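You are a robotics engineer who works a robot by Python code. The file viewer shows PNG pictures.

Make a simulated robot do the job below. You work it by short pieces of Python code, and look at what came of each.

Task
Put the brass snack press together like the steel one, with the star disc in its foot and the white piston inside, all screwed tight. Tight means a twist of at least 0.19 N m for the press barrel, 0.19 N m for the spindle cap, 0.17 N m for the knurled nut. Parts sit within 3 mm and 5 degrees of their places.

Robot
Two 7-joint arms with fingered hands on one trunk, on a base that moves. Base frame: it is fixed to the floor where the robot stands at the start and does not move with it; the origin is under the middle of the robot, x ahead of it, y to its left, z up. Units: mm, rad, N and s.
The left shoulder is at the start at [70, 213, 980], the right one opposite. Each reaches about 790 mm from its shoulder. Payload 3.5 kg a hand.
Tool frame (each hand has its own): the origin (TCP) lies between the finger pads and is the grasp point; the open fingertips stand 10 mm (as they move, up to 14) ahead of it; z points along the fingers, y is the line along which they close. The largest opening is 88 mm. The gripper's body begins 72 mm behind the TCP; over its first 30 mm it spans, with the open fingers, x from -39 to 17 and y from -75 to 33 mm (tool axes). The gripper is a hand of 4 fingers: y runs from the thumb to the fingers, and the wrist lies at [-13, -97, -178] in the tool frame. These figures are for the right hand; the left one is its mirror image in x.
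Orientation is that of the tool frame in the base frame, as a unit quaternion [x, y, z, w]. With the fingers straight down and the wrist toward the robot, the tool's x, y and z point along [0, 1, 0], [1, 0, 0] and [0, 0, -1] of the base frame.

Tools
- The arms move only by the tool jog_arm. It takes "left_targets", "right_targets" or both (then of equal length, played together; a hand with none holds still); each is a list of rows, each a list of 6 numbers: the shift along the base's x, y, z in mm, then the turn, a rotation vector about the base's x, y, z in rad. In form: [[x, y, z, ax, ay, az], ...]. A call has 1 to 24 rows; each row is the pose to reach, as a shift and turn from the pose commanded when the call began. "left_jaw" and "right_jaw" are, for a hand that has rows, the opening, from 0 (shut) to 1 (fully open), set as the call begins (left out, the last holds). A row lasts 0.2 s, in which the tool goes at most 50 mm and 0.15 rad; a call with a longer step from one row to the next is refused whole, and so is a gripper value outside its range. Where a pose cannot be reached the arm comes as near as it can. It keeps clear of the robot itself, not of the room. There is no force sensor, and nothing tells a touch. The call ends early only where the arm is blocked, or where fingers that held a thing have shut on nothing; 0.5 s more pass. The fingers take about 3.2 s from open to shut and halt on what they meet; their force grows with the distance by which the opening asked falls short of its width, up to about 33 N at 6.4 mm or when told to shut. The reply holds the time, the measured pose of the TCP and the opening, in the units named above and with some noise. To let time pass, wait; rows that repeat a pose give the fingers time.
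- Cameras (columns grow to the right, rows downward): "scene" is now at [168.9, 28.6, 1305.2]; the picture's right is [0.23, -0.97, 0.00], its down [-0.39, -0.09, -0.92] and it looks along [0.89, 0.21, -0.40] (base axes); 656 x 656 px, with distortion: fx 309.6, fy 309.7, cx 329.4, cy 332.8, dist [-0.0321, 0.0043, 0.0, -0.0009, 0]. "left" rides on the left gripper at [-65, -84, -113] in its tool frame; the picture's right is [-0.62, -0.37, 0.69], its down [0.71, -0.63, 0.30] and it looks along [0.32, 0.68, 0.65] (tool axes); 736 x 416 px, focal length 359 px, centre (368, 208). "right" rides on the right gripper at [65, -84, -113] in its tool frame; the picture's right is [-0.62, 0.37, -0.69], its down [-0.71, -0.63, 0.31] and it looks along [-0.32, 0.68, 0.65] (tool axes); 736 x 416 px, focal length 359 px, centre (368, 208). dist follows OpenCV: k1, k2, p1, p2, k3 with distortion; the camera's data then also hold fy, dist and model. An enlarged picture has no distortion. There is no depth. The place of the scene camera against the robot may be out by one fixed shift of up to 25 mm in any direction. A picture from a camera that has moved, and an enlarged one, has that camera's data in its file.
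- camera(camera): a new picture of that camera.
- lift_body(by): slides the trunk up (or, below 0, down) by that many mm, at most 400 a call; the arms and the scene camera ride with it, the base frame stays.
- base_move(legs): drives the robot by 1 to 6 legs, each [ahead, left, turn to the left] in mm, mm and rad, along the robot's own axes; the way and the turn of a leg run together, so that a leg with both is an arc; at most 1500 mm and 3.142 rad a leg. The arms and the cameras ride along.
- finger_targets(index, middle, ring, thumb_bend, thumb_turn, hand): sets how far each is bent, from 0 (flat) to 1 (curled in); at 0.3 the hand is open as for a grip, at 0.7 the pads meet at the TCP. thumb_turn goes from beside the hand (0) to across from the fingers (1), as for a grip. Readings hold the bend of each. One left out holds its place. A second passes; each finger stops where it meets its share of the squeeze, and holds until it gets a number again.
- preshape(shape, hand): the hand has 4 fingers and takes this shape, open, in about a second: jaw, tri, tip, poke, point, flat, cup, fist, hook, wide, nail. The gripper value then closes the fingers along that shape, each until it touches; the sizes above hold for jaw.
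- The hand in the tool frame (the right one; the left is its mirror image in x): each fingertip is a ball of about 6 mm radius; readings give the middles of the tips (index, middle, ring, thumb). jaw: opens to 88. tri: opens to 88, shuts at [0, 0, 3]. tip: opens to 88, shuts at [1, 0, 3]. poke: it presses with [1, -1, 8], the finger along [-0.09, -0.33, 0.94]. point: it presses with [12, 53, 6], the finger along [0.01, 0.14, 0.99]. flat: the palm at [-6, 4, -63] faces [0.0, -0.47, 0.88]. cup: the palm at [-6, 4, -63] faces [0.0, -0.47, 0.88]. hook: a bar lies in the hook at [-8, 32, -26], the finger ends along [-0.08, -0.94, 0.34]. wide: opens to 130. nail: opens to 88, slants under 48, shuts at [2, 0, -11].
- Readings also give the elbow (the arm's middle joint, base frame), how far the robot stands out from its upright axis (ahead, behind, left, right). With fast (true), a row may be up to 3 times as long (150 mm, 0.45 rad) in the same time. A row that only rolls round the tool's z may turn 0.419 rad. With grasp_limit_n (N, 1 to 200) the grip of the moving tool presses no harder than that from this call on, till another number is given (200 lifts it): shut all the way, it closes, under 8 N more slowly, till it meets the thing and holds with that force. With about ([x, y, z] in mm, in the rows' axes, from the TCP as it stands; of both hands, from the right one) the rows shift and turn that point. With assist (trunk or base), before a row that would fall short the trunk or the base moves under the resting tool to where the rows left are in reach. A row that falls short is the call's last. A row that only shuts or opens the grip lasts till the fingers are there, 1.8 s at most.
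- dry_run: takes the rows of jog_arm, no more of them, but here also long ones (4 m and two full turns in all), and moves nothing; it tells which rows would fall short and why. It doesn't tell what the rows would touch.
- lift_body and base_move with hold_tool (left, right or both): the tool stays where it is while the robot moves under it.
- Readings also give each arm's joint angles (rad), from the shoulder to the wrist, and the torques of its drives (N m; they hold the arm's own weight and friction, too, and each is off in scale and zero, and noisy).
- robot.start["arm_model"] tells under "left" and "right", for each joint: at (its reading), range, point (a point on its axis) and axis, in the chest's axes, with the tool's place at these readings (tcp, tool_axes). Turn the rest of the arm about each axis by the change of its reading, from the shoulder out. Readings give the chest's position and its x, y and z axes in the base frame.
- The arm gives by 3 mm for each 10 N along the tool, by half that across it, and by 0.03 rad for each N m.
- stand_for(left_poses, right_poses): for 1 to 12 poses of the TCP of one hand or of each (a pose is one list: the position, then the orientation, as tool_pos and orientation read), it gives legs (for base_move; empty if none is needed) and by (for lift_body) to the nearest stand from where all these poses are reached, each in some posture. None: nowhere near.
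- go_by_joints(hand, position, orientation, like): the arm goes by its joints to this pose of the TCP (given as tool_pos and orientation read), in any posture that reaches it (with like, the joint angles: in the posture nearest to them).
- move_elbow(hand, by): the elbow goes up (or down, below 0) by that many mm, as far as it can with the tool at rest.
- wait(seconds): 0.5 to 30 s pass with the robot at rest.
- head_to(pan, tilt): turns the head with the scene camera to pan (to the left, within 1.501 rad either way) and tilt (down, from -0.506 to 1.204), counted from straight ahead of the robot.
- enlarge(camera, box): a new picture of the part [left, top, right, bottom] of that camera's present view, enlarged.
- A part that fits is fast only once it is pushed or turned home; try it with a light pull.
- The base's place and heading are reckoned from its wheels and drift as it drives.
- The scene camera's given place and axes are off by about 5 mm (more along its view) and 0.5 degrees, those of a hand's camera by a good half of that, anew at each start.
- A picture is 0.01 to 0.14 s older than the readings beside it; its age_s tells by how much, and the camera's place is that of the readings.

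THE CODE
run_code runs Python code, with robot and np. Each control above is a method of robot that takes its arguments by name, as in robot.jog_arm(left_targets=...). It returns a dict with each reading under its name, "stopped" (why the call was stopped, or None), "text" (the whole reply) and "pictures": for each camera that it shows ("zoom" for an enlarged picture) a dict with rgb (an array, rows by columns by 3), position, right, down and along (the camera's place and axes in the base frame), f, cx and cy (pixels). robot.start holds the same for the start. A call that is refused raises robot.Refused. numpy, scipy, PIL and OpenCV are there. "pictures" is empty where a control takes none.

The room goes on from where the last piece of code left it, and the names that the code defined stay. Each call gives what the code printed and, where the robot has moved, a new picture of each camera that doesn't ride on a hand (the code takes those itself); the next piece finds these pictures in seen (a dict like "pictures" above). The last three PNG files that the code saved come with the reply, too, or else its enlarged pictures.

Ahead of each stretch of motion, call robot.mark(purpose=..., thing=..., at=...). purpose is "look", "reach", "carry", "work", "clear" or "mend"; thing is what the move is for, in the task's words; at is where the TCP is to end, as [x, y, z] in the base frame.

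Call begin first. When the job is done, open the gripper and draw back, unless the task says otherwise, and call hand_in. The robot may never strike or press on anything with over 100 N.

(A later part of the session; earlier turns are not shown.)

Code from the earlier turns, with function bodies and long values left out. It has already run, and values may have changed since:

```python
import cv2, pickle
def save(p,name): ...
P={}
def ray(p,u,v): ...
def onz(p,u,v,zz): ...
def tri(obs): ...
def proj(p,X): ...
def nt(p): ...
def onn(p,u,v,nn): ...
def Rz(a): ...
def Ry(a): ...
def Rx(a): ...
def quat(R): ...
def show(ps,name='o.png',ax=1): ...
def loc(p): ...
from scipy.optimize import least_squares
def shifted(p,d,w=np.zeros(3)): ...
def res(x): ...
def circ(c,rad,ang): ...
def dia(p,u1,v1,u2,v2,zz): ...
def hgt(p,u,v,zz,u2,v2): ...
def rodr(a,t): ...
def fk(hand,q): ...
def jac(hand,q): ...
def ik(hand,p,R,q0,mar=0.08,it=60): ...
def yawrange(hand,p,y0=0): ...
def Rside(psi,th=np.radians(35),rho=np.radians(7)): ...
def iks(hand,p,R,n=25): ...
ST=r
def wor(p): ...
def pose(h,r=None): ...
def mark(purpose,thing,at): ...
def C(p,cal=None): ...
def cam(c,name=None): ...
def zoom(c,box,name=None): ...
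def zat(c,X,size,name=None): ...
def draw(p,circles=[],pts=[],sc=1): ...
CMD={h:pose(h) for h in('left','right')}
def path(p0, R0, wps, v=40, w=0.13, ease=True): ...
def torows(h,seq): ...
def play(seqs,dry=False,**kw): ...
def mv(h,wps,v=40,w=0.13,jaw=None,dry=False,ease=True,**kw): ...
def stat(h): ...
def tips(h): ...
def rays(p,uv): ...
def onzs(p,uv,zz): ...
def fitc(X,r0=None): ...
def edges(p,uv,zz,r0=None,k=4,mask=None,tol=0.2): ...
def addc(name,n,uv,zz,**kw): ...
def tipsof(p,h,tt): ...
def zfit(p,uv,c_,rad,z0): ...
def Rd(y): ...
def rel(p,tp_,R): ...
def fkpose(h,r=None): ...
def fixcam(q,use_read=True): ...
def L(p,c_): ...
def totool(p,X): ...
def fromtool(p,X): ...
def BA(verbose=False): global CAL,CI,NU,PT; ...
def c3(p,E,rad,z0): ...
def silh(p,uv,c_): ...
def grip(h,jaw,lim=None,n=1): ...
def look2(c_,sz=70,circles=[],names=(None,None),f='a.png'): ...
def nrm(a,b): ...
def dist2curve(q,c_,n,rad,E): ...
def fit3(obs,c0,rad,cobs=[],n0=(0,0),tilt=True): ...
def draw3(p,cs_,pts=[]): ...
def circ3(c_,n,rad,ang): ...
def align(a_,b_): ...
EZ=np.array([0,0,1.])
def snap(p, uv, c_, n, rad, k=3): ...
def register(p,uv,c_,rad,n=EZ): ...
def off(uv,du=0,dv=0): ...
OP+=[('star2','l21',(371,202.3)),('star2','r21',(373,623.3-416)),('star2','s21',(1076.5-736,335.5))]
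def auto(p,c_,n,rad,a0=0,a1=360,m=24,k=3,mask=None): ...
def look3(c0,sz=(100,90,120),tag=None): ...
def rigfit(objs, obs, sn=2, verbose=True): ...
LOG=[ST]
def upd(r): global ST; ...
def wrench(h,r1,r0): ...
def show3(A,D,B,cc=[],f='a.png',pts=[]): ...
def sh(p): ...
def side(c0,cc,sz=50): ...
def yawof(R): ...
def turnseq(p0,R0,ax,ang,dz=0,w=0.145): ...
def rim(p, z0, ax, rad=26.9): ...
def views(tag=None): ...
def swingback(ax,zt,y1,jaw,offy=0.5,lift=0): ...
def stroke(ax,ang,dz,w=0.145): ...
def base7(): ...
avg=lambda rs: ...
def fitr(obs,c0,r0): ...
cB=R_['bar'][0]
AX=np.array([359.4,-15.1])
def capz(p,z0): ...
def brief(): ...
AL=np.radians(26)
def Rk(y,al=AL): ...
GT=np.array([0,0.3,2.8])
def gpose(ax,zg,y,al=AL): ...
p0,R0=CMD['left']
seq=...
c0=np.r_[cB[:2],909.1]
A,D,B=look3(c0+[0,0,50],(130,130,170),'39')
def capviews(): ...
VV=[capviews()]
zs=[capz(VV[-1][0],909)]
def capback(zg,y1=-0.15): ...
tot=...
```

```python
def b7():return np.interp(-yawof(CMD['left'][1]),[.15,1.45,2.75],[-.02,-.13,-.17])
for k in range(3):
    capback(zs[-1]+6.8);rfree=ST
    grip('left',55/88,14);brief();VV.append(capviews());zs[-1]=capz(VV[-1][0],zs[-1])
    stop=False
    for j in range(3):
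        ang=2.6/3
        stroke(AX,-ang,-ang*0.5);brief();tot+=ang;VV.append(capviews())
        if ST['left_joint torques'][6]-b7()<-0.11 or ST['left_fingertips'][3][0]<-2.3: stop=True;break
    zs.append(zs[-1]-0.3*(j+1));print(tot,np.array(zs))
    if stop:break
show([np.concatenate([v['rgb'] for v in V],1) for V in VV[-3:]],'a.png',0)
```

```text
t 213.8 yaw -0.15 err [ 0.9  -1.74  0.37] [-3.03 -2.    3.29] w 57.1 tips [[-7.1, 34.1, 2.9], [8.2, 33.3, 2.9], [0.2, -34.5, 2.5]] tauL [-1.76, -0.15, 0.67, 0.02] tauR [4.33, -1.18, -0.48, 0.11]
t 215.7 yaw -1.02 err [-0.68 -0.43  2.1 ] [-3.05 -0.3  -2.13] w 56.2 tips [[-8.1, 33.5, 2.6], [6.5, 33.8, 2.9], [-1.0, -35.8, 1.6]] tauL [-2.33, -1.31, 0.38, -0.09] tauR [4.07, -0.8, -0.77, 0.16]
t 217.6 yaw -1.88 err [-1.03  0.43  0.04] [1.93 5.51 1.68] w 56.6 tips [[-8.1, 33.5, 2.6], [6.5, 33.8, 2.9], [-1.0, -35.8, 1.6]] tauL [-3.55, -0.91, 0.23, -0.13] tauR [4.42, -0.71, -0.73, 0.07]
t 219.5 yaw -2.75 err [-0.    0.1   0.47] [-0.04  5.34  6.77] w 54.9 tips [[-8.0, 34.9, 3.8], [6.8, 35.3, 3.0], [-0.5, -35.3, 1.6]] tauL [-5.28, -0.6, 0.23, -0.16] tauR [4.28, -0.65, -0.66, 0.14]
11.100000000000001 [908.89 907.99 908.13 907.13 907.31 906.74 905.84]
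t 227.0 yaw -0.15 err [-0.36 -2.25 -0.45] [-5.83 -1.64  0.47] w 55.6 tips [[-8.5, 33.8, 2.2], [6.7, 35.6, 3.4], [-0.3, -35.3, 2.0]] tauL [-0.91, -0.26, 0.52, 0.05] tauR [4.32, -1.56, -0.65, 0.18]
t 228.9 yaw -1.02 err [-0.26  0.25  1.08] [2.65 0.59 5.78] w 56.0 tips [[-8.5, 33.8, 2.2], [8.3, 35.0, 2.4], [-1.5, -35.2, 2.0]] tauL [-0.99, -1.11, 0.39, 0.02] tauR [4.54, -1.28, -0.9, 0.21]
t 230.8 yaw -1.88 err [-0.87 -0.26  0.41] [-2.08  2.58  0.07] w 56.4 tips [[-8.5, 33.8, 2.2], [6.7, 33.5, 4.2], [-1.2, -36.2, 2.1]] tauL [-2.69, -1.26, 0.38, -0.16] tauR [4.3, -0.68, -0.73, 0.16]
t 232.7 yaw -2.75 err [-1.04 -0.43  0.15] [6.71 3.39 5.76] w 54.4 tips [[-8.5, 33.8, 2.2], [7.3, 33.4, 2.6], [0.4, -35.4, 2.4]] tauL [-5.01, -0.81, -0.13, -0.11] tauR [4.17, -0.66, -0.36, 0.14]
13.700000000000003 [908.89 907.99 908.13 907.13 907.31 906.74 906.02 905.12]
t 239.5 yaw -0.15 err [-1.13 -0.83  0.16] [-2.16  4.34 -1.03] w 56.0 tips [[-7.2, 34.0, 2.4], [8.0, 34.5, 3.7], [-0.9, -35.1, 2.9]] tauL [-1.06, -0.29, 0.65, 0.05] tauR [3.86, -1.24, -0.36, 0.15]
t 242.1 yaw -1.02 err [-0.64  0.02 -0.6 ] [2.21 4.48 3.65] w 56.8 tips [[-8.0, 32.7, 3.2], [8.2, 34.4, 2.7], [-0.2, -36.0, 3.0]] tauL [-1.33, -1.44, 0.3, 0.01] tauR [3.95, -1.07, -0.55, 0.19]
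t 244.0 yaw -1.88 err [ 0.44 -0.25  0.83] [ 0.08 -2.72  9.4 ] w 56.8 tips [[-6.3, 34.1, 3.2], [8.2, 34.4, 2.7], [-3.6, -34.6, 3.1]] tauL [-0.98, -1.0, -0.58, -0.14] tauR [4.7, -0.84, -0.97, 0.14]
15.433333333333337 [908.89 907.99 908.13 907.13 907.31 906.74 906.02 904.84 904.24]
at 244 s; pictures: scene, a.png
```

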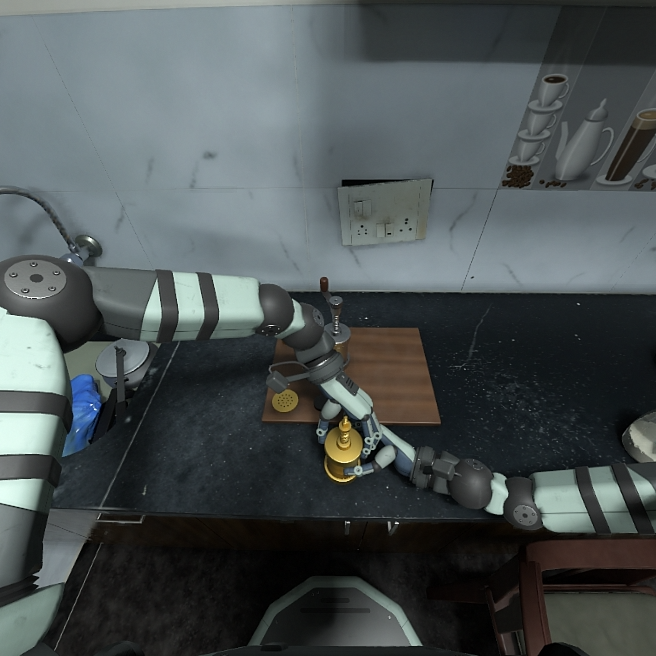

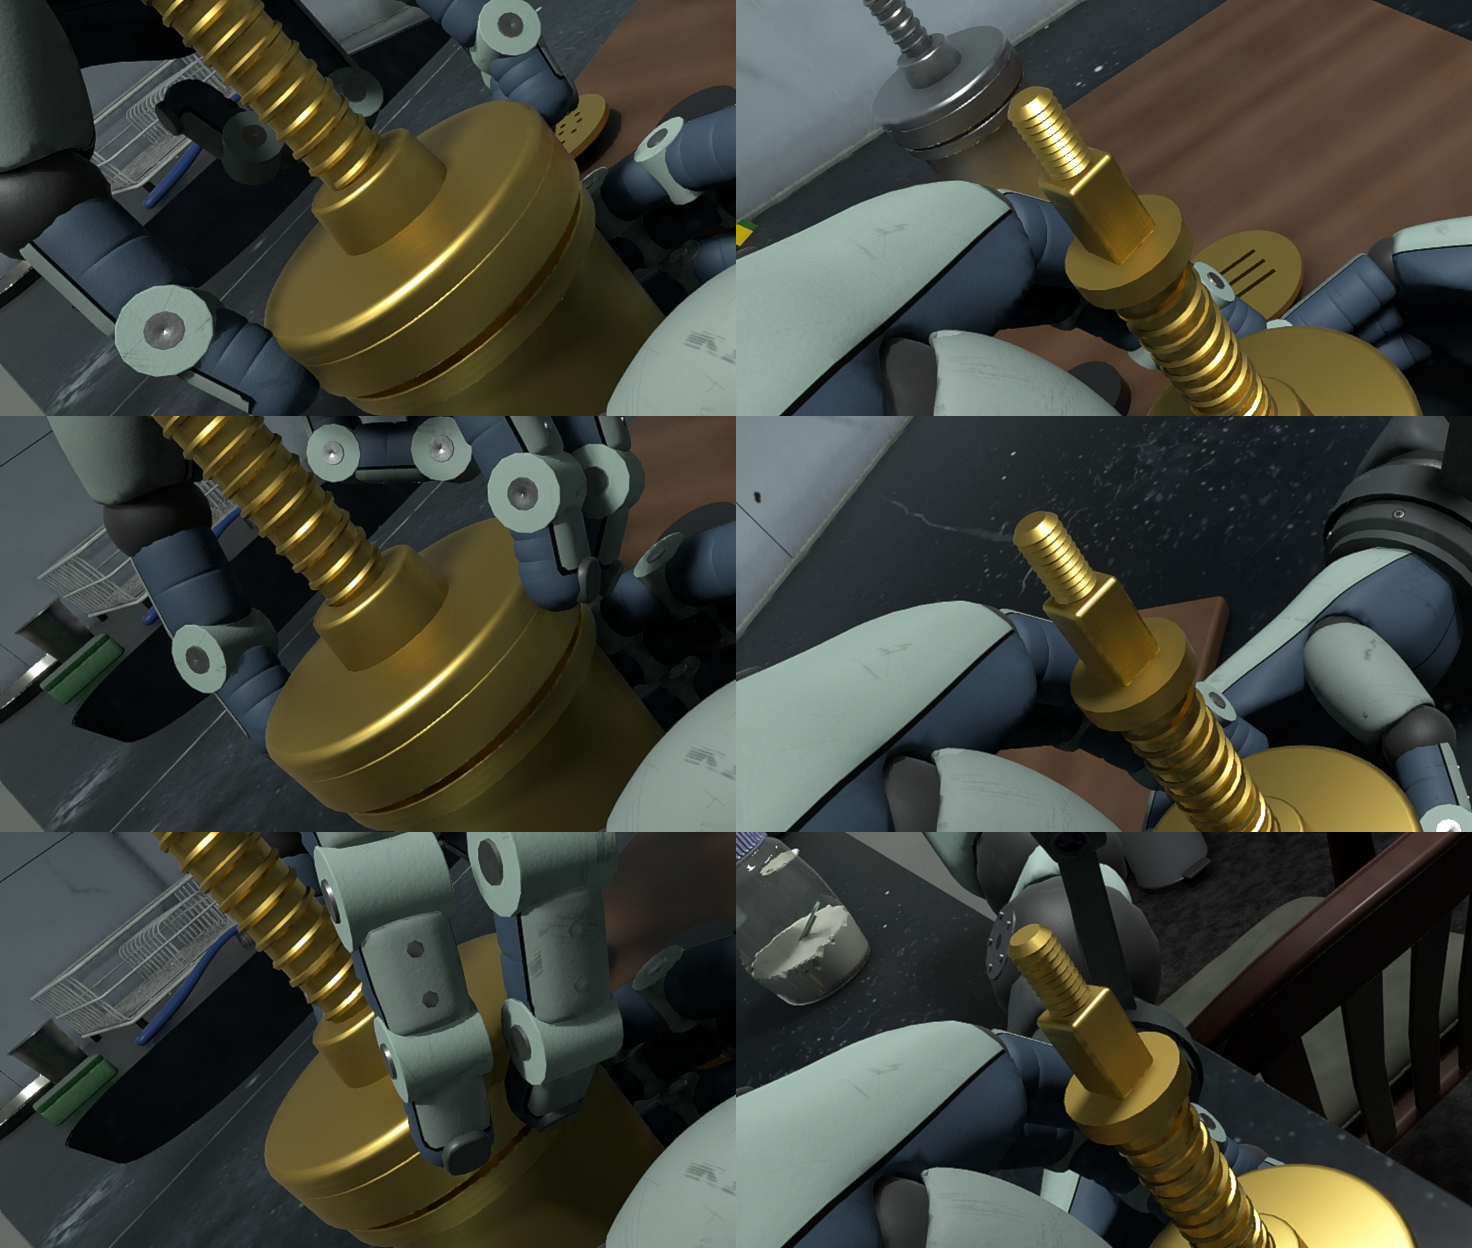

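```python
fr=[x for x in LOG if 184<x['time']<243 and x['left_grip_width']<60]
def basel(r_):
    # free-running torques of the tilted hand at this wrist angle
    xs=np.array([x['left_joint angles'][5] for x in fr]);Y=np.array([x['left_joint torques'] for x in fr]);m=xs<0.3
    return {'left_joint torques':np.polyval(np.polyfit(xs[m],Y[m],2),r_['left_joint angles'][5]),'right_joint torques':np.mean([x['right_joint torques'] for x in fr],0)}
def rep():
    brief();b_=basel(ST);print('   L',wrench('left',ST,b_),'R',wrench('right',ST,b_),ST['right_fingertips'])
rep()
Bq=[zat('scene',np.r_[AX,930],110)]
play({'left':[CMD['left']],'right':[CMD['right']]},left_jaw=50/88,right_jaw=41/88,grasp_limit_n=27);rep()
Bq.append(zat('scene',np.r_[AX,930],110))
for i in range(3):
    stroke(AX,-0.13,-0.7,0.07);rep();Bq.append(zat('scene',np.r_[AX,930],110))
    if wrench('left',ST,basel(ST))[5]<-0.45:break
VV.append(capviews())
show([np.concatenate([v['rgb'] for v in V],1) for V in VV[-2:]],'a.png',0);show([cv2.resize(b_['rgb'],(400,400)) for b_ in Bq],'b.png')
```

```text
t 244.0 yaw -1.88 err [ 0.44 -0.25  0.83] [ 0.08 -2.72  9.4 ] w 56.8 tips [[-6.3, 34.1, 3.2], [8.2, 34.4, 2.7], [-3.6, -34.6, 3.1]] tauL [-0.98, -1.0, -0.58, -0.14] tauR [4.7, -0.84, -0.97, 0.14]
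   L [-5.17  1.29  2.66 -0.02 -0.3  -0.02] R [-1.04  1.51 -0.02  0.14 -0.04  0.05] [[4.6, 28.4, 3.1], [-9.1, 29.4, 2.9], [-22.5, 31.1, 0.8], [0.0, -30.9, 1.7]]
t 244.7 yaw -1.88 err [ 0.27 -0.14  0.73] [-1.28 -2.09 11.78] w 52.4 tips [[-7.7, 33.1, 3.2], [8.7, 32.8, 3.6], [-1.6, -34.4, 3.1]] tauL [-1.05, -1.22, -0.59, -0.2] tauR [4.66, -0.67, -1.11, 0.2]
   L [-4.97  0.74  2.08 -0.15 -0.19 -0.06] R [-0.59 -0.28  0.35  0.08  0.09  0.46] [[4.6, 28.3, 3.1], [-9.1, 29.4, 2.9], [-22.5, 31.1, 0.8], [-0.6, -30.8, 2.5]]
t 245.6 yaw -2.01 err [ 0.73 -0.6   1.03] [ 0.48  7.72 12.59] w 54.1 tips [[-7.7, 33.1, 3.2], [8.7, 32.8, 3.6], [0.1, -36.1, 2.8]] tauL [-2.02, -0.86, -0.32, -0.28] tauR [4.73, -0.79, -1.16, 0.16]
   L [-3.22  1.87  1.03 -0.11 -0.19 -0.12] R [-1.34 -0.25  0.45  0.15 -0.    0.28] [[4.3, 29.1, 3.0], [-9.1, 29.4, 2.9], [-22.5, 31.1, 0.8], [-0.6, -30.8, 2.5]]
t 246.6 yaw -2.14 err [-0.33 -0.7   2.13] [-3.37  4.76 17.84] w 53.0 tips [[-6.8, 32.8, 2.5], [8.7, 32.8, 3.6], [-1.3, -35.2, 3.6]] tauL [-1.51, -0.87, -0.29, -0.36] tauR [4.98, -0.43, -1.24, 0.17]
   L [-4.6   1.61 -0.55 -0.07 -0.3  -0.23] R [-1.33 -0.4   0.39  0.01  0.11  0.57] [[4.7, 29.7, 3.0], [-9.7, 30.9, 3.5], [-22.3, 32.6, -0.7], [-0.6, -30.8, 2.5]]
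t 247.5 yaw -2.27 err [ 0.74 -1.77  0.53] [-6.18 -1.84 11.95] w 53.0 tips [[-6.8, 32.8, 2.5], [8.7, 32.8, 3.6], [0.3, -35.2, 2.7]] tauL [-2.34, -0.5, -0.47, -0.35] tauR [4.53, -0.88, -1.01, 0.16]
   L [-3.66  2.72  0.43  0.08 -0.25 -0.39] R [-1.44 -1.29  0.57  0.12 -0.01  0.15] [[5.0, 28.8, 2.6], [-9.2, 31.3, 4.0], [-22.3, 32.6, -0.7], [-0.6, -30.8, 2.5]]
at 248 s; pictures: scene, a.png, b.png
```

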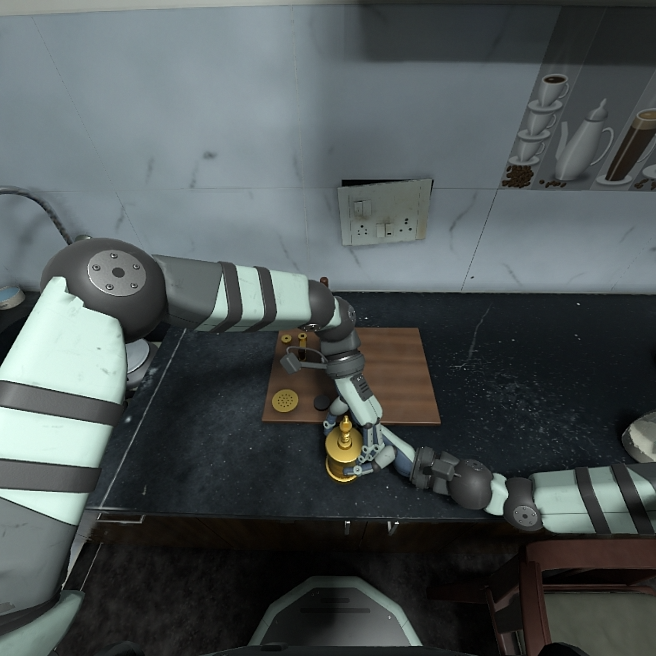

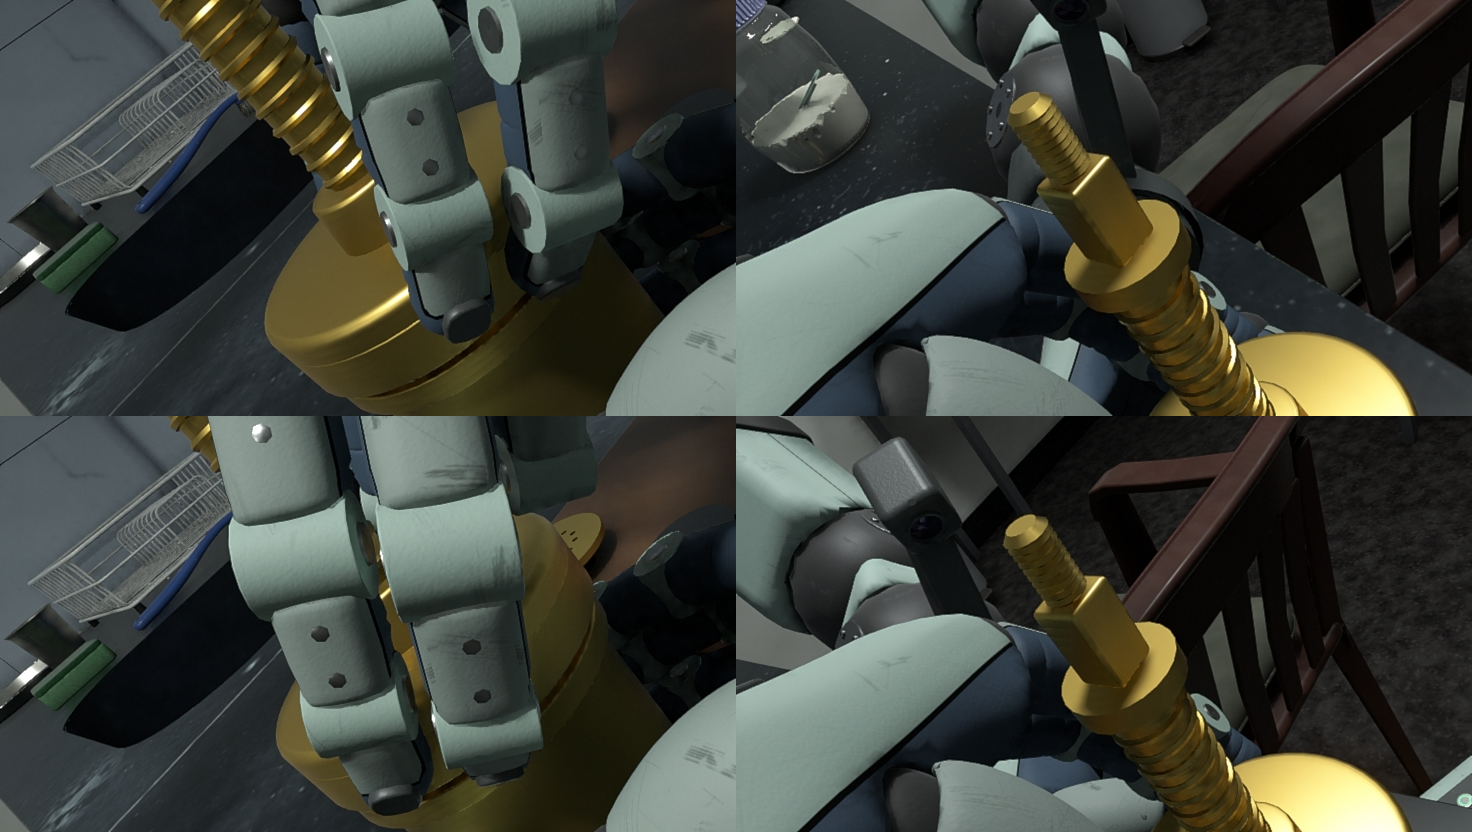

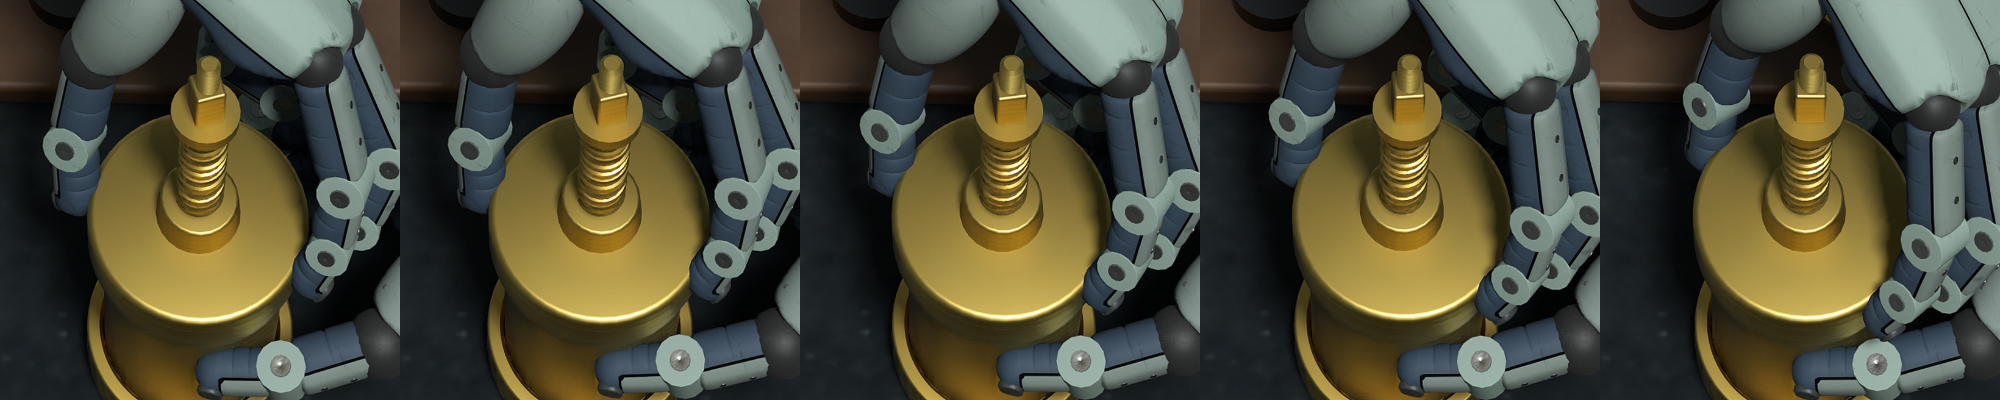

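```python
p0,R0=CMD['left']
seq=[(p0+[0,0,-1.5],R0),(p0+[0,0,-3],R0)]+turnseq(p0+[0,0,-3],R0,AX,-0.14,0,0.07)
play({'left':seq,'right':[CMD['right']]},left_jaw=46/88,right_jaw=36/88,grasp_limit_n=33);rep();r0=ST;stat('right')
Bq.append(zat('scene',np.r_[AX,930],110));Lp=[cam('left')];Rp_=[cam('right')]
mark("clear","spindle cap",CMD['left'][0]+[0,0,100])
play({'left':[CMD['left']]*3},left_jaw=70/88);r1=ST;brief();print('released',wrench('left',r0,r1),wrench('right',r0,r1),np.array(r0['left_joint angles'])*1e3-np.array(r1['left_joint angles'])*1e3)
Bq.append(zat('scene',np.r_[AX,930],110));Lp.append(cam('left'));Rp_.append(cam('right'))
show([cv2.resize(b_['rgb'],(500,500)) for b_ in Bq[-3:]],'b.png');show([np.concatenate([p['rgb'] for p in Lp],1),np.concatenate([p['rgb'] for p in Rp_],1)],'a.png',0)
```

```text
t 248.9 yaw -2.41 err [ 0.76 -2.28  0.43] [ 0.92  4.86 15.37] w 53.7 tips [[-8.3, 32.8, 2.4], [7.0, 33.9, 3.7], [-1.8, -34.5, 3.5]] tauL [-2.81, -0.67, 0.05, -0.47] tauR [4.49, -0.66, -1.03, 0.23]
   L [-2.49  2.04 -2.47  0.12 -0.27 -0.52] R [-0.98 -3.56  1.06 -0.05  0.17  0.54] [[5.0, 28.8, 2.6], [-9.2, 31.3, 4.0], [-22.3, 32.6, -0.7], [0.0, -30.0, 3.3]]
right t 248.9 p [361.18 -15.49 876.7 ] err [-1.41  0.24  1.2 ] rot err mrad [ -0.38  -3.72 -16.98] w 40.5 bend [0.49, 0.48, 0.47, 0.55, 1.0]
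   tips [[5.0, 28.8, 2.6], [-9.2, 31.3, 4.0], [-22.3, 32.6, -0.7], [0.0, -30.0, 3.3]] q [1.201, 0.958, 0.937, 2.124, -0.565, -0.052, -0.679] tau [8.26, 1.53, 2.52, 4.49, -0.66, -1.03, 0.23]
t 251.6 yaw -2.41 err [1.08 1.06 0.03] [0.88 2.94 2.57] w 69.6 tips [[-8.3, 41.2, 3.2], [7.3, 41.4, 3.1], [-0.2, -41.6, 2.2]] tauL [-3.23, -0.39, -0.55, -0.01] tauR [3.78, -1.31, -0.36, 0.27]
released [ 0.84 -1.21 -4.15  0.23 -0.18 -0.67] [-2.23 -3.39  0.73 -0.11  0.1   0.66] [ 0.  9. 10.  2.  4.  5. 14.]
at 252 s; pictures: scene, b.png, a.png
```

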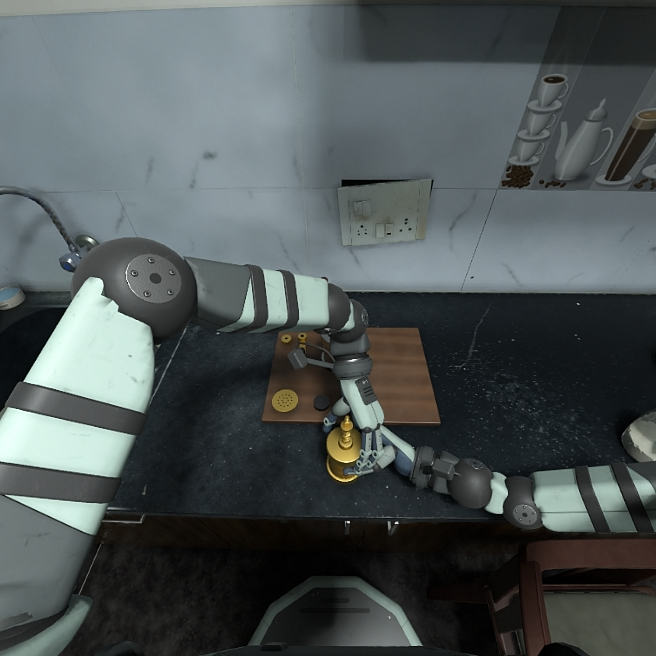

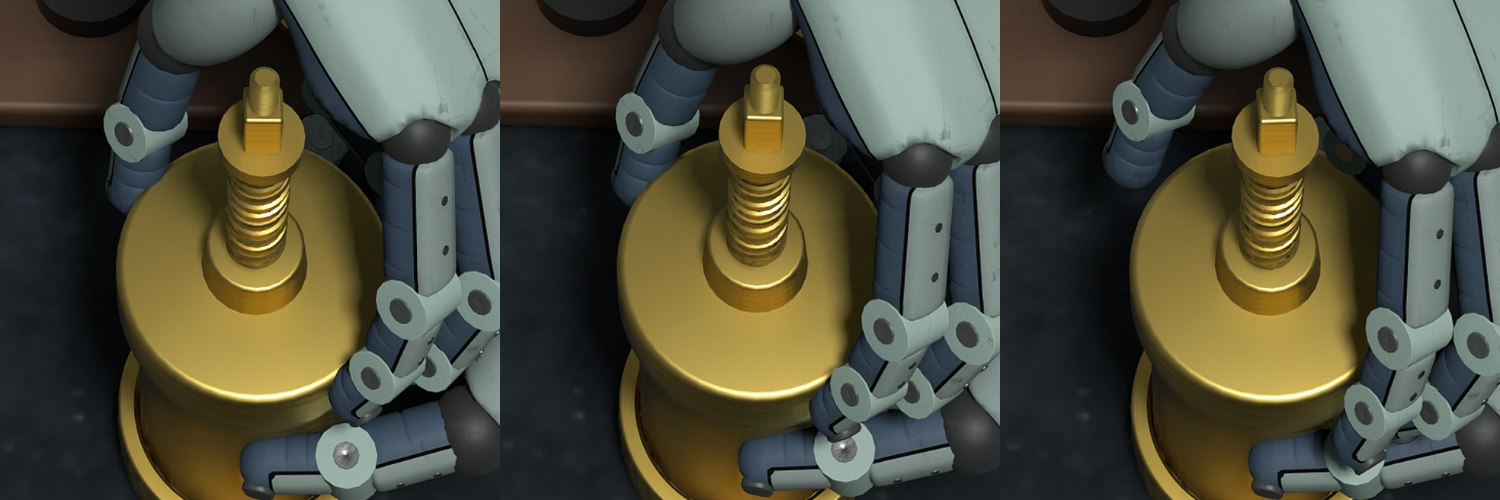

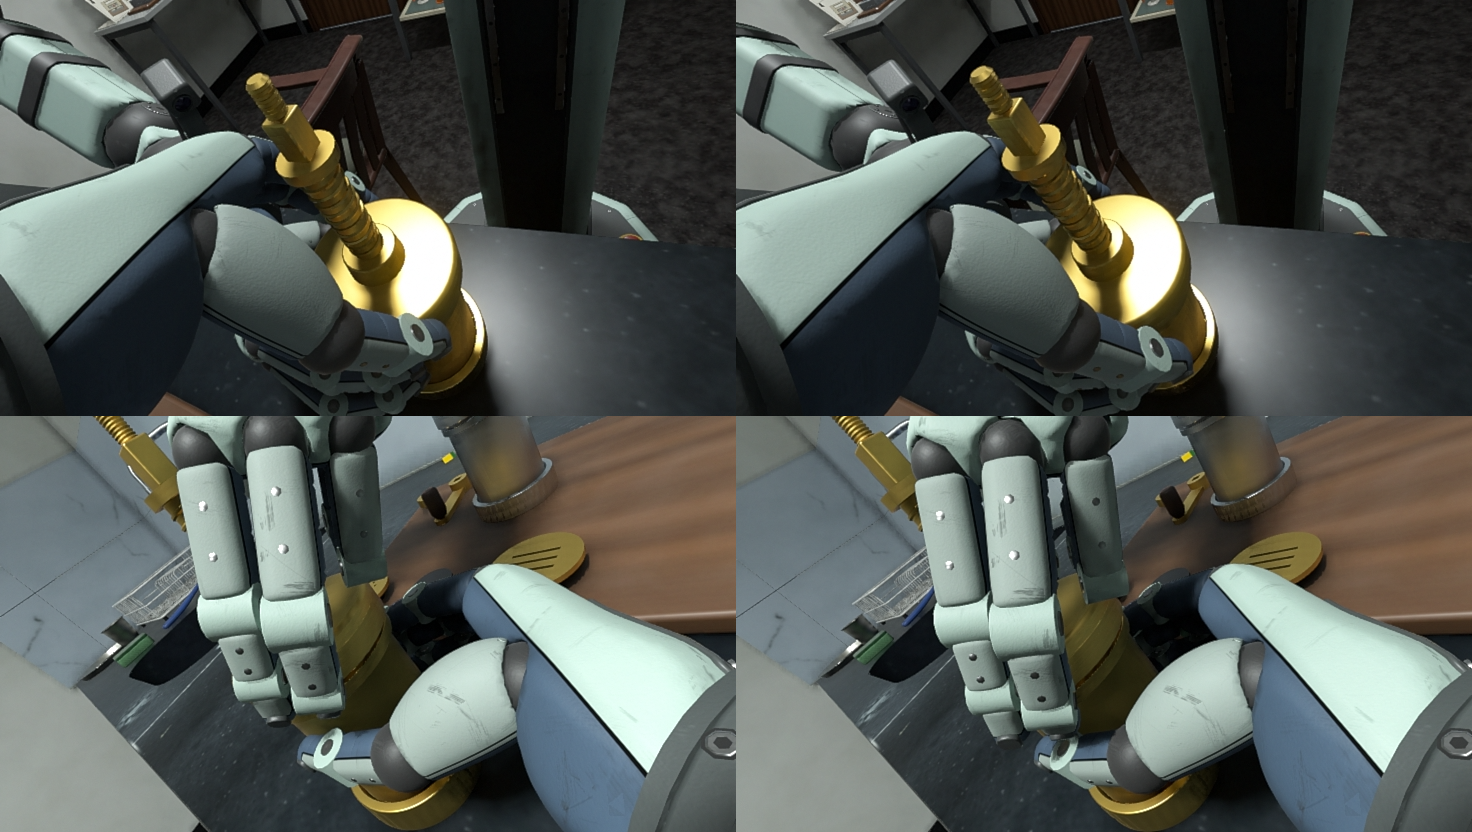

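```python
hub=PT['sq'].copy()
o_=least_squares(lambda x:np.r_[np.abs(silh(P['r11nut'],[(305,660-416),(416,660-416)],x)[:,0])-x[2],np.abs(silh(P['s4nut'],[(355,390),(433,390)],x)[:,0])-x[2],np.abs(silh(P['l4nut'],off([(1164,180),(1241,168)],656),x)[:,0])-x[2],np.abs(silh(P['l6nut'],[(450,184),(420,241)],x)[:,0])-x[2]],[610,76,8]);kn=o_.x;print(kn,o_.fun)
print('knob top',silh(P['r11nut'],[(362,572-416),(360,760-416)],kn))
sqc=onzs(C(P['s4nut']),[(382,196),(417,194.5),(417.5,220.5),(381.5,222)],hub[2]);print(sqc-hub)
sqc2=onzs(C(P['l4nut']),off([(1005,107),(1027,114.5),(1006,138),(984,130)],656),hub[2]);print(sqc2-hub)
ya=np.arctan2(hub[1]-kn[1],hub[0]-kn[0]);print(ya,np.hypot(*(hub[:2]-kn[:2])))
p0,R0=CMD['left'];ex=Rd(-2.41)[:,0]
wps=[(p0+ex*3+[0,0,12],None,8),(p0+ex*5+[0,0,60],None,25),(p0+[0,5,112],Rk(-2.1,0.2)),([420,70,1025],Rd(-1.3)),([520,85,975],Rd(-0.3)),([kn[0]-20,kn[1]+3,915],Rd(ya)),([kn[0],kn[1],890],None,15)]
mark("reach","crank",[kn[0],kn[1],862])
mv('left',wps,v=35,w=0.145,dry=True)
```

```text
[604.    72.15   8.37] [ 0.69 -0.58  0.26  0.05  0.05 -0.2   0.67 -0.93]
knob top [[  0.67 867.3 ]
 [  0.35 839.33]]
[[ 4.02  4.28  0.  ]
 [ 4.46 -4.02  0.  ]
 [-4.   -4.65  0.  ]
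 [-4.43  3.82  0.  ]]
[[ 3.22 -3.79  0.  ]
 [-4.5  -4.09  0.  ]
 [-5.29  4.63  0.  ]
 [ 2.6   4.9   0.  ]]
0.05944942571371366 63.45727600900676
every row is in reach
left fingertips at the last pose, as now bent (base frame): [[1022.0, 764.0, 887.0], [1014.0, 776.0, 887.0], [967.0, 761.0, 936.0], [950.0, 723.0, 888.0]]
at 252 s; pictures: scene
```

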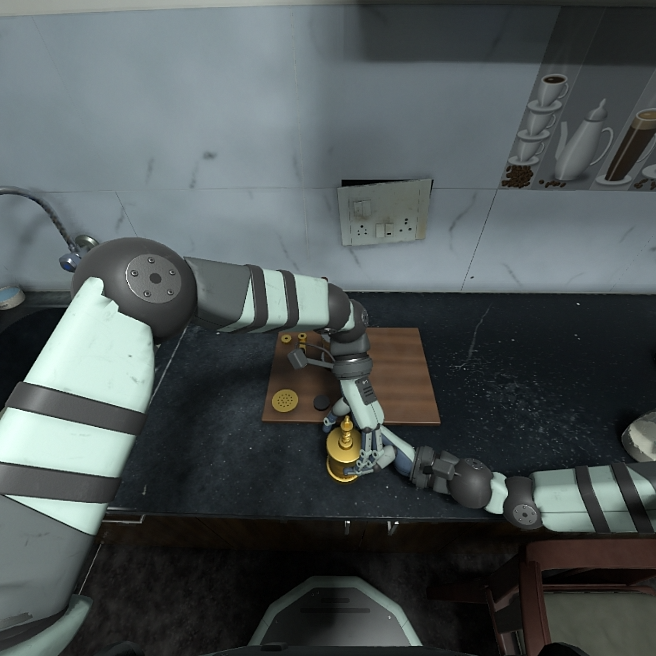

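```python
seq=path(*CMD['left'],wps,35,0.145);print(len(seq))
play({'left':seq[:4]});play({'left':seq[4:]},left_jaw=34/88);stat('left');stat('right')
FRZ={}
c0=np.r_[kn[:2],860]
A=zat('left',c0+[25,0,-10],90,'l40');D=zat('right',c0+[25,0,0],80,'r40');B=zat('scene',c0+[30,0,0],130,'s40')
show3(A,D,B,[(np.r_[kn[:2],864],EZ,8.3),(hub,EZ,10.6),(PT['nut'],EZ,12.7)],pts=list(fromtool(A,ST['left_fingertips'])))
D1=cam('right','r40f');D2=zat('right',np.r_[AX,990],45,'r40t');B1=zat('scene',np.r_[AX,915],130,'s40p');B2=zat('scene',np.r_[AX,990],45,'s40t')
show([np.concatenate([D1['rgb'],D2['rgb']],0),B1],'b.png');show([B2],'c.png')
```

```text
25
left t 257.4 p [603.38  71.69 889.7 ] err [-0.62 -0.46 -0.3 ] rot err mrad [ 2.42  3.76 -2.57] w 33.6 bend [0.54, 0.54, 0.95, 0.55, 1.0]
   tips [[-7.4, 23.3, 3.0], [6.8, 22.4, 3.2], [20.7, -5.5, -46.6], [0.1, -23.3, 2.9]] q [1.958, 0.175, 0.906, 1.471, 0.88, 0.195, -0.202] tau [12.79, 1.09, 3.5, -2.56, -0.35, 0.49, -0.03]
right t 257.4 p [362.03 -16.02 877.4 ] err [-0.57 -0.29  1.9 ] rot err mrad [ 2.41 -6.42 -5.52] w 40.5 bend [0.5, 0.48, 0.48, 0.55, 1.0]
   tips [[3.8, 28.0, 3.6], [-8.1, 29.6, 3.0], [-22.9, 30.6, -0.1], [0.0, -30.5, 2.2]] q [1.203, 0.958, 0.935, 2.117, -0.56, -0.068, -0.675] tau [8.35, 0.75, 3.57, 4.07, -1.51, -0.51, 0.3]
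at 257 s; pictures: scene, a.png, b.png, c.png
```

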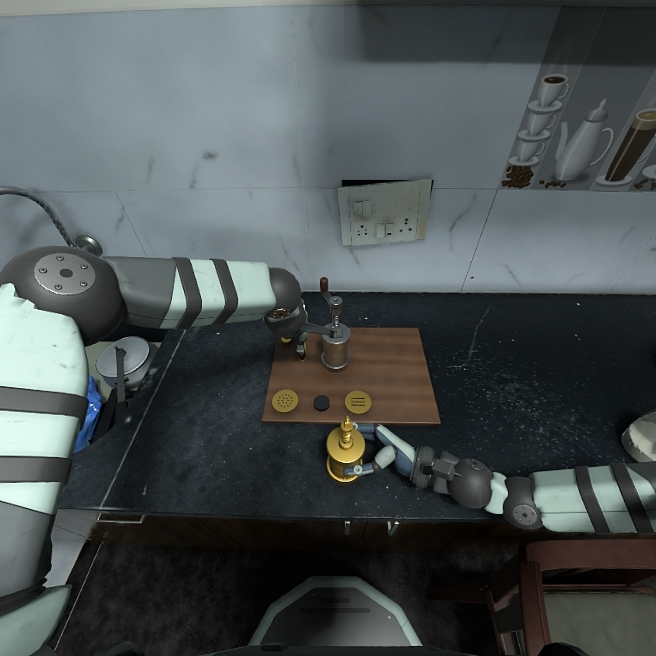

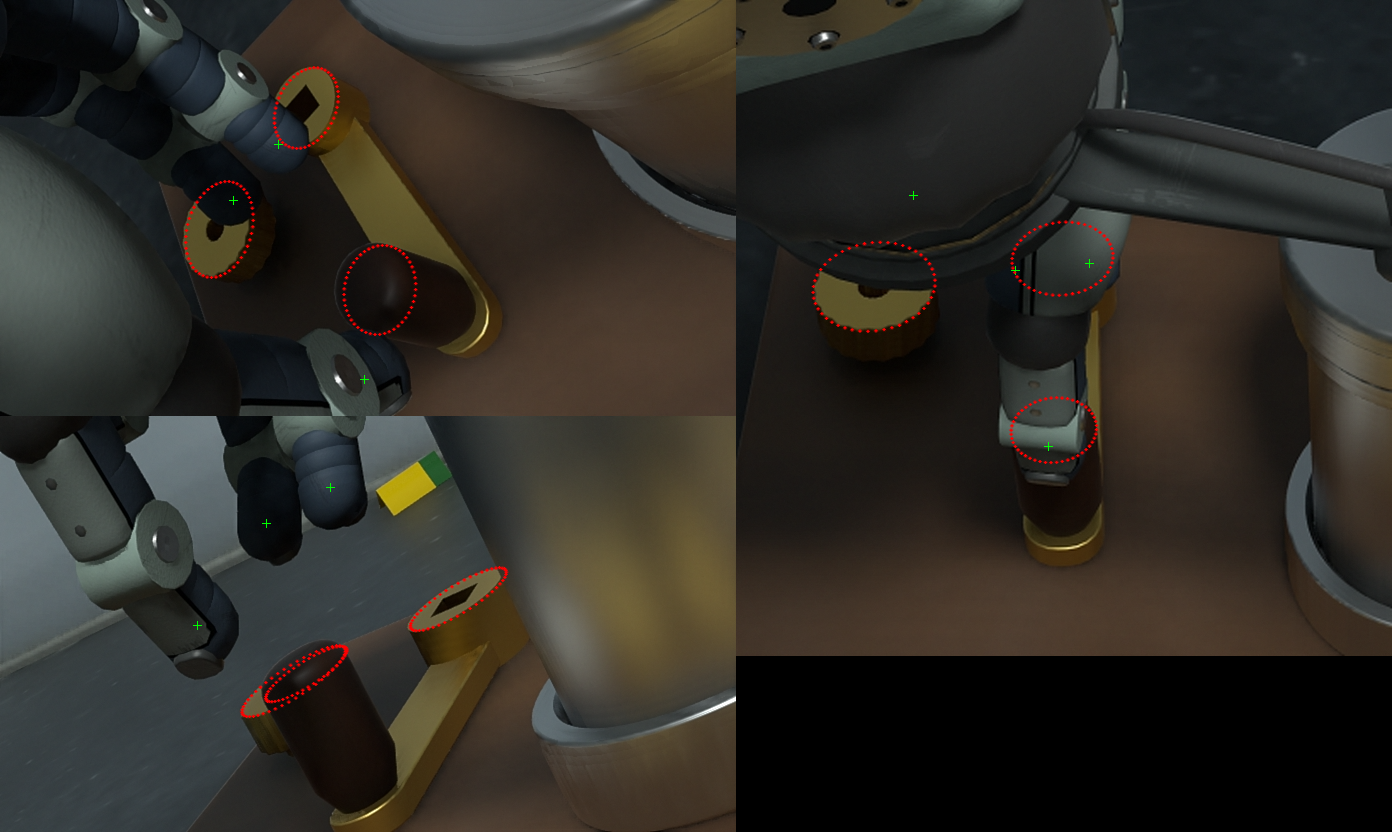

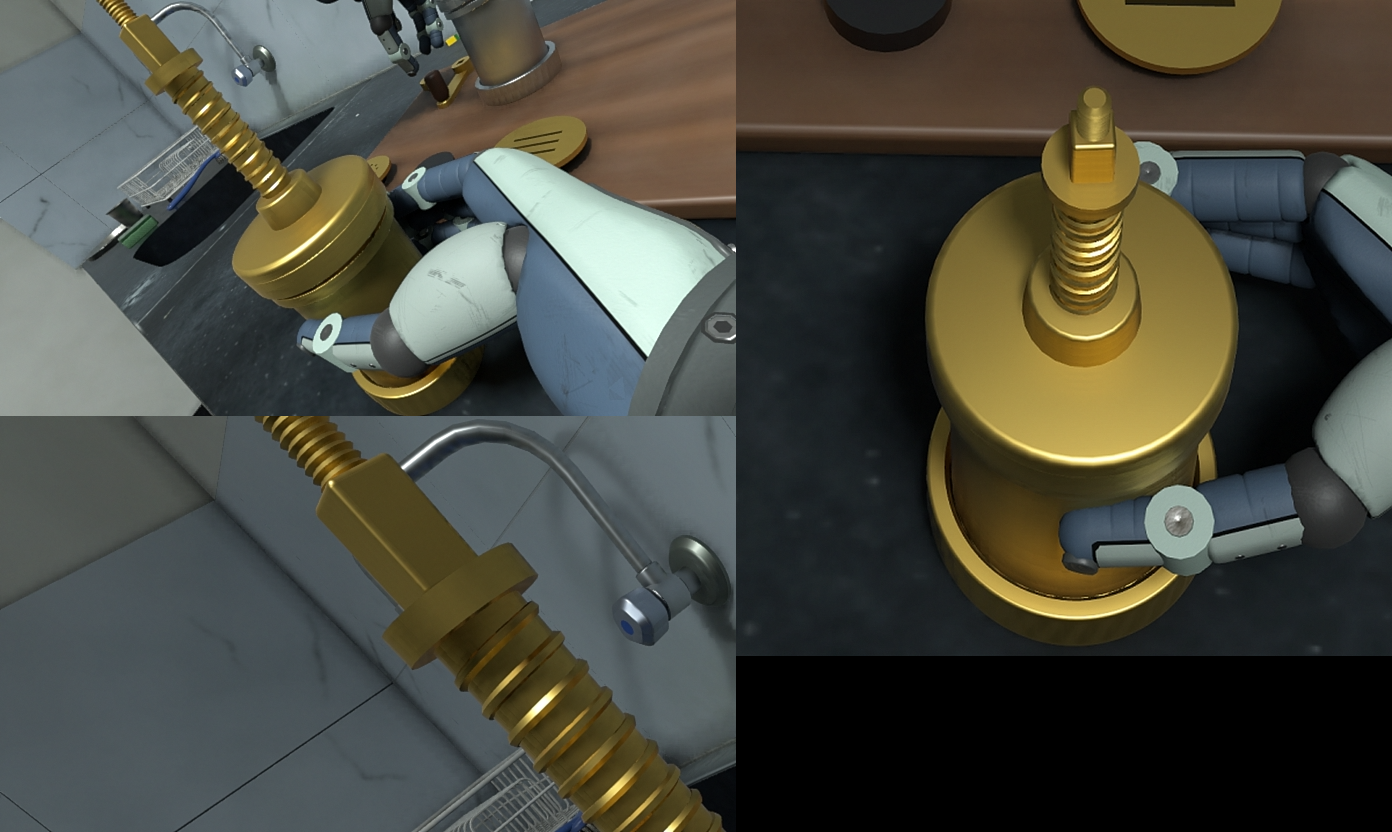

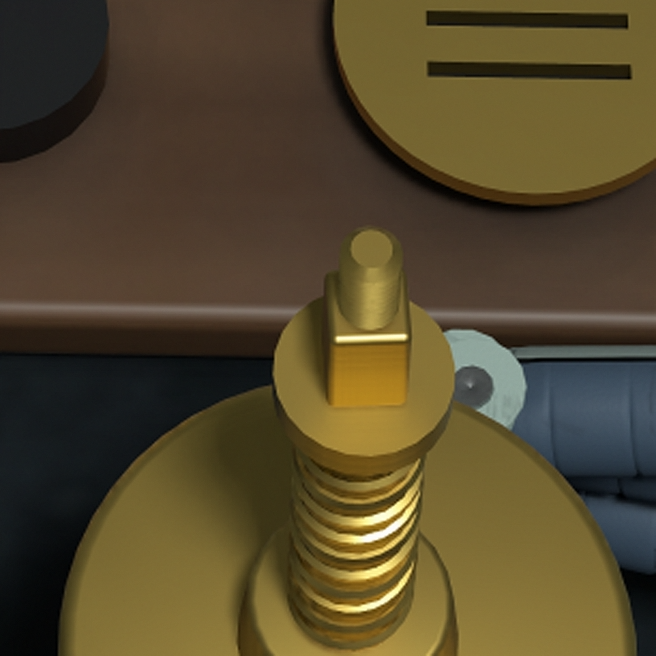

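```python
OP+=[('nut','l40',(215,230.5)),('sq','r40',(454.5,601-416))]
d=np.r_[kn[:2]+[0.3,0.3],855.5]-A['tool'][0];print(d)
p0=CMD['left'][0]
mv('left',[(p0+[d[0],d[1],-14],None),(p0+d,None)],v=11,jaw=25/88);stat('left')
grip('left',6/88,12);stat('left')
A=zat('left',c0+[25,0,-10],80,'l41');D=zat('right',c0+[25,0,0],80,'r41');ht=totool(A,hub);print(ht)
cc=[(hub,EZ,10.6)];im0=np.concatenate([draw3(A,cc),draw3(D,cc)],1)
mark("carry","crank",[AX[0],AX[1]+63,1005])
p0=CMD['left'][0]
mv('left',[(p0+[0,0,8],None,5),(p0+[-12,2,22],None,10)]);stat('left')
h1=fromtool({'tool':pose('left')},ht)
A=zat('left',h1+[-30,0,0],80,'l42');D=zat('right',h1+[-30,0,0],80,'r42');cc=[(fromtool(A,ht),EZ,10.6)]
show([im0,np.concatenate([draw3(A,cc),draw3(D,cc)],1)],'a.png',0)
```

```text
[  0.62   1.26 -34.07]
left t 258.9 p [604.3   73.35 855.5 ] err [-0.32 -0.05 -0.43] rot err mrad [-0.32  4.46 -2.57] w 24.2 bend [0.59, 0.58, 0.95, 0.6, 1.0]
   tips [[-7.6, 17.8, 3.0], [7.8, 18.9, 2.7], [20.7, -5.5, -46.6], [-0.1, -18.4, 3.5]] q [1.876, 0.175, 0.897, 1.443, 0.843, 0.257, -0.227] tau [13.27, 0.89, 3.67, -2.48, -0.28, 0.46, 0.03]
left t 260.2 p [604.13  73.46 855.5 ] err [-0.48  0.05 -0.43] rot err mrad [ 1.72  1.02 -0.79] w 13.0 bend [0.65, 0.66, 0.98, 0.65, 1.0]
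   tips [[-6.6, 11.9, 3.0], [7.3, 11.3, 2.3], [20.9, -5.7, -49.8], [-0.2, -11.9, 2.8]] q [1.878, 0.175, 0.897, 1.443, 0.843, 0.257, -0.225] tau [13.2, 0.75, 3.72, -2.81, -0.33, 0.4, 0.0]
[-1.52 62.62 10.33]
left t 261.6 p [592.39  74.66 877.8 ] err [-0.23 -0.75 -0.13] rot err mrad [-0.32  4.46 -2.57] w 12.8 bend [0.65, 0.66, 1.0, 0.65, 1.0]
   tips [[-6.6, 11.9, 3.0], [8.6, 11.6, 2.8], [21.1, -4.2, -55.0], [-0.2, -11.9, 2.8]] q [1.939, 0.202, 0.916, 1.531, 0.887, 0.253, -0.187] tau [13.22, 0.9, 4.14, -3.21, -0.21, 0.39, -0.03]
at 262 s; pictures: scene, a.png
```

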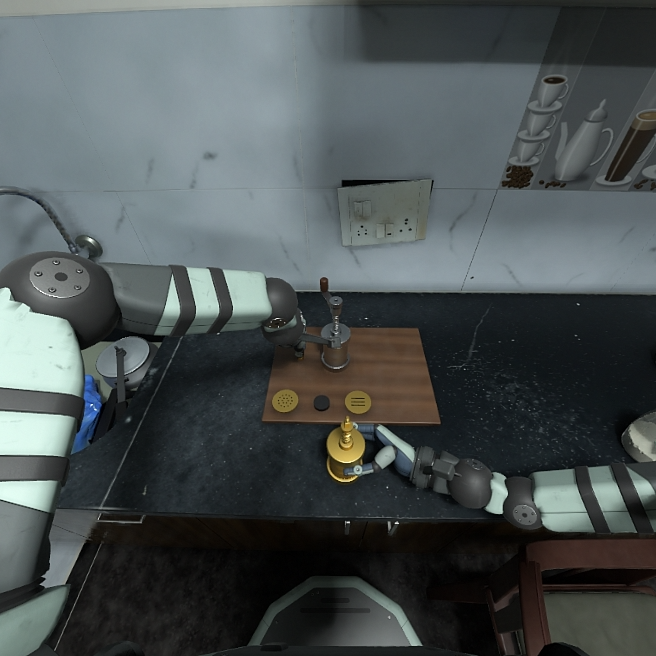

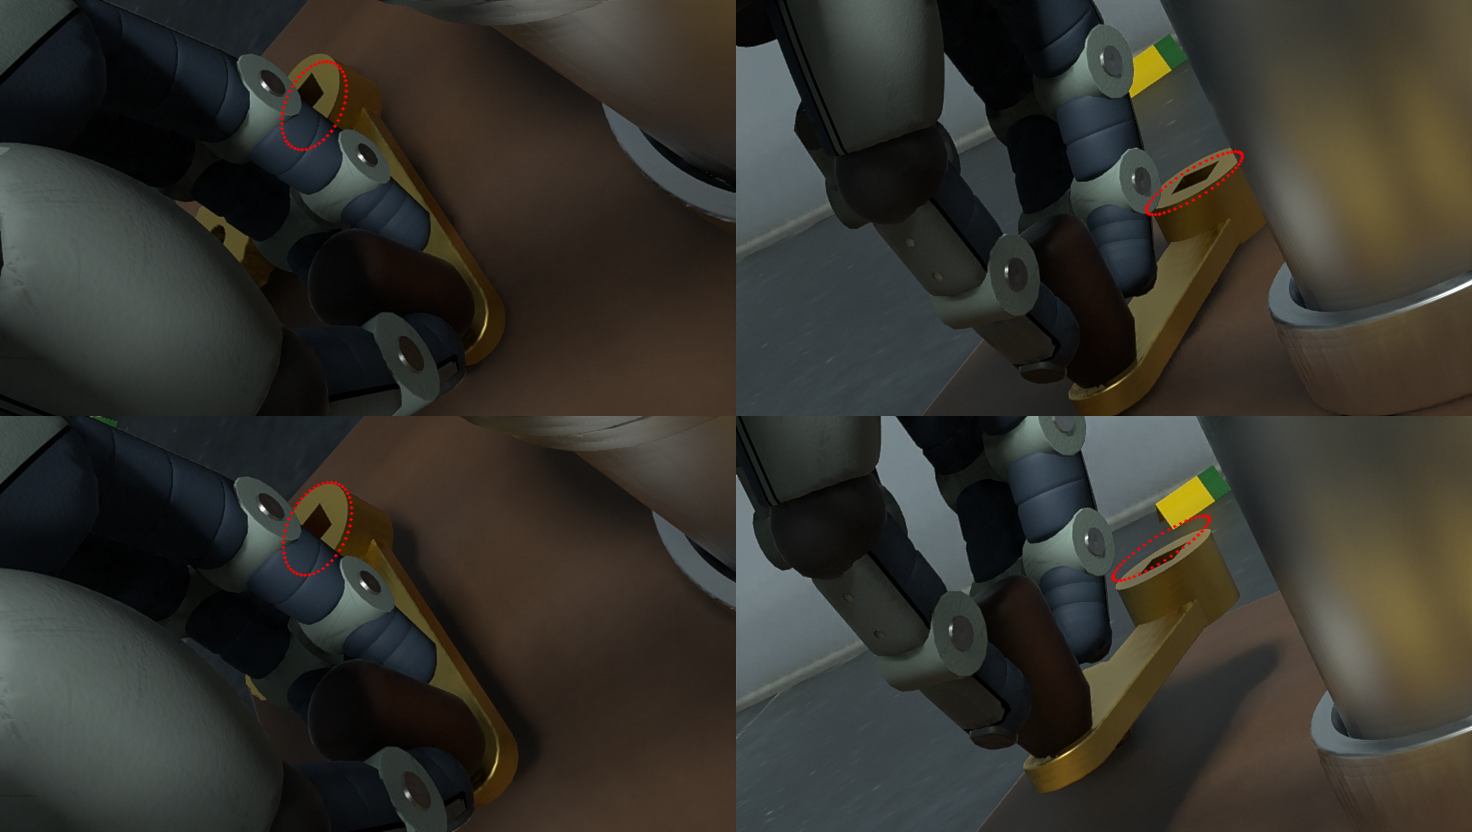

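```python
S1=P['s40t'];S2=P['s40p'];D1=P['r40f'];D2=P['r40t']
SPOBS=[
('p','cap',98.5,0,S1,[(371.3,248.5)]),
('c','cap',75.3,9,S1,[(305,308),(279,345),(275,390),(305,438),(365,456),(425,436),(454,385),(445,340),(422,311)]),
('c','cap',12.2,31.3,S2,off([(1020,178),(965,215),(933,275),(927,330),(1160,190),(1215,245),(1237,320)],736)),
('c','cap',-67.5,32.3,S2,off([(940,415),(927,480),(945,545),(1000,600),(1070,618),(1140,604),(1215,460)],736)),
('c','cap',12.2,31.3,D1,[(232,262),(240,238),(258,214),(310,170),(335,158),(358,155)]),
('s','cap',0,9,D2,off([(390,645),(408,664),(516,550),(533,570)],0,416)),
('c','cap',75.3,9,D2,off([(392,620),(420,595),(460,567),(495,546)],0,416)),
('s','cap',0,3,D2,off([(265,430),(300,468),(325,420),(355,452)],0,416)),
('c','cap',-83.5,32.3,D1,[(375,400),(400,413),(440,406),(470,383)]),
]
R_=rigfit({'cap':(np.r_[AX+[0,-3],904.3],EZ,[5,5,3,.1,.1])},SPOBS)
cC,nC=R_['cap'];SH=R_['shift'];tip=cC+98.5*nC;print('tip',tip,'collar',cC+75.3*nC)
q=shifted(C(S1),SH['scene'])
e1=onzs(q,[(331,406),(405,404.5)],cC[2]+75.3);e2=onzs(q,[(328,340),(409,338.5),(326,280),(408,279)],cC[2]+87.3);print(e1-cC-75.3*nC,e2-cC-87.3*nC)
print('square top by right cam',silh(shifted(D2,SH['right']),[(352,483-416)],cC+87*nC))
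```

```text
p cap 98.5 scene 0.16; c cap 75.3 scene 0.18; c cap 12.2 scene 0.24; c cap -67.5 scene 0.14; c cap 12.2 right 0.3; s cap 0 right 0.17; c cap 75.3 right 0.73; s cap 0 right 0.35; c cap -83.5 right 0.59; 
cam shifts [ 0.   -0.   -0.   -1.33 -1.18  0.39  0.15  0.16 -0.07]
cap [360.76 -18.93 904.14] tilt mrad [ 1.58 -0.33] +- [0.52 0.44 0.73 1.27 1.08]
tip [ 360.92  -18.96 1002.64] collar [360.88 -18.95 979.44]
[[-3.97  3.36  0.  ]
 [-3.82 -3.92  0.  ]] [[-3.24  3.93  0.  ]
 [-3.1  -3.89  0.  ]
 [ 3.09  3.93  0.  ]
 [ 3.18 -4.06  0.  ]]
square top by right cam [[ -0.18 990.2 ]]
at 262 s; pictures: none, as the robot has not moved
```

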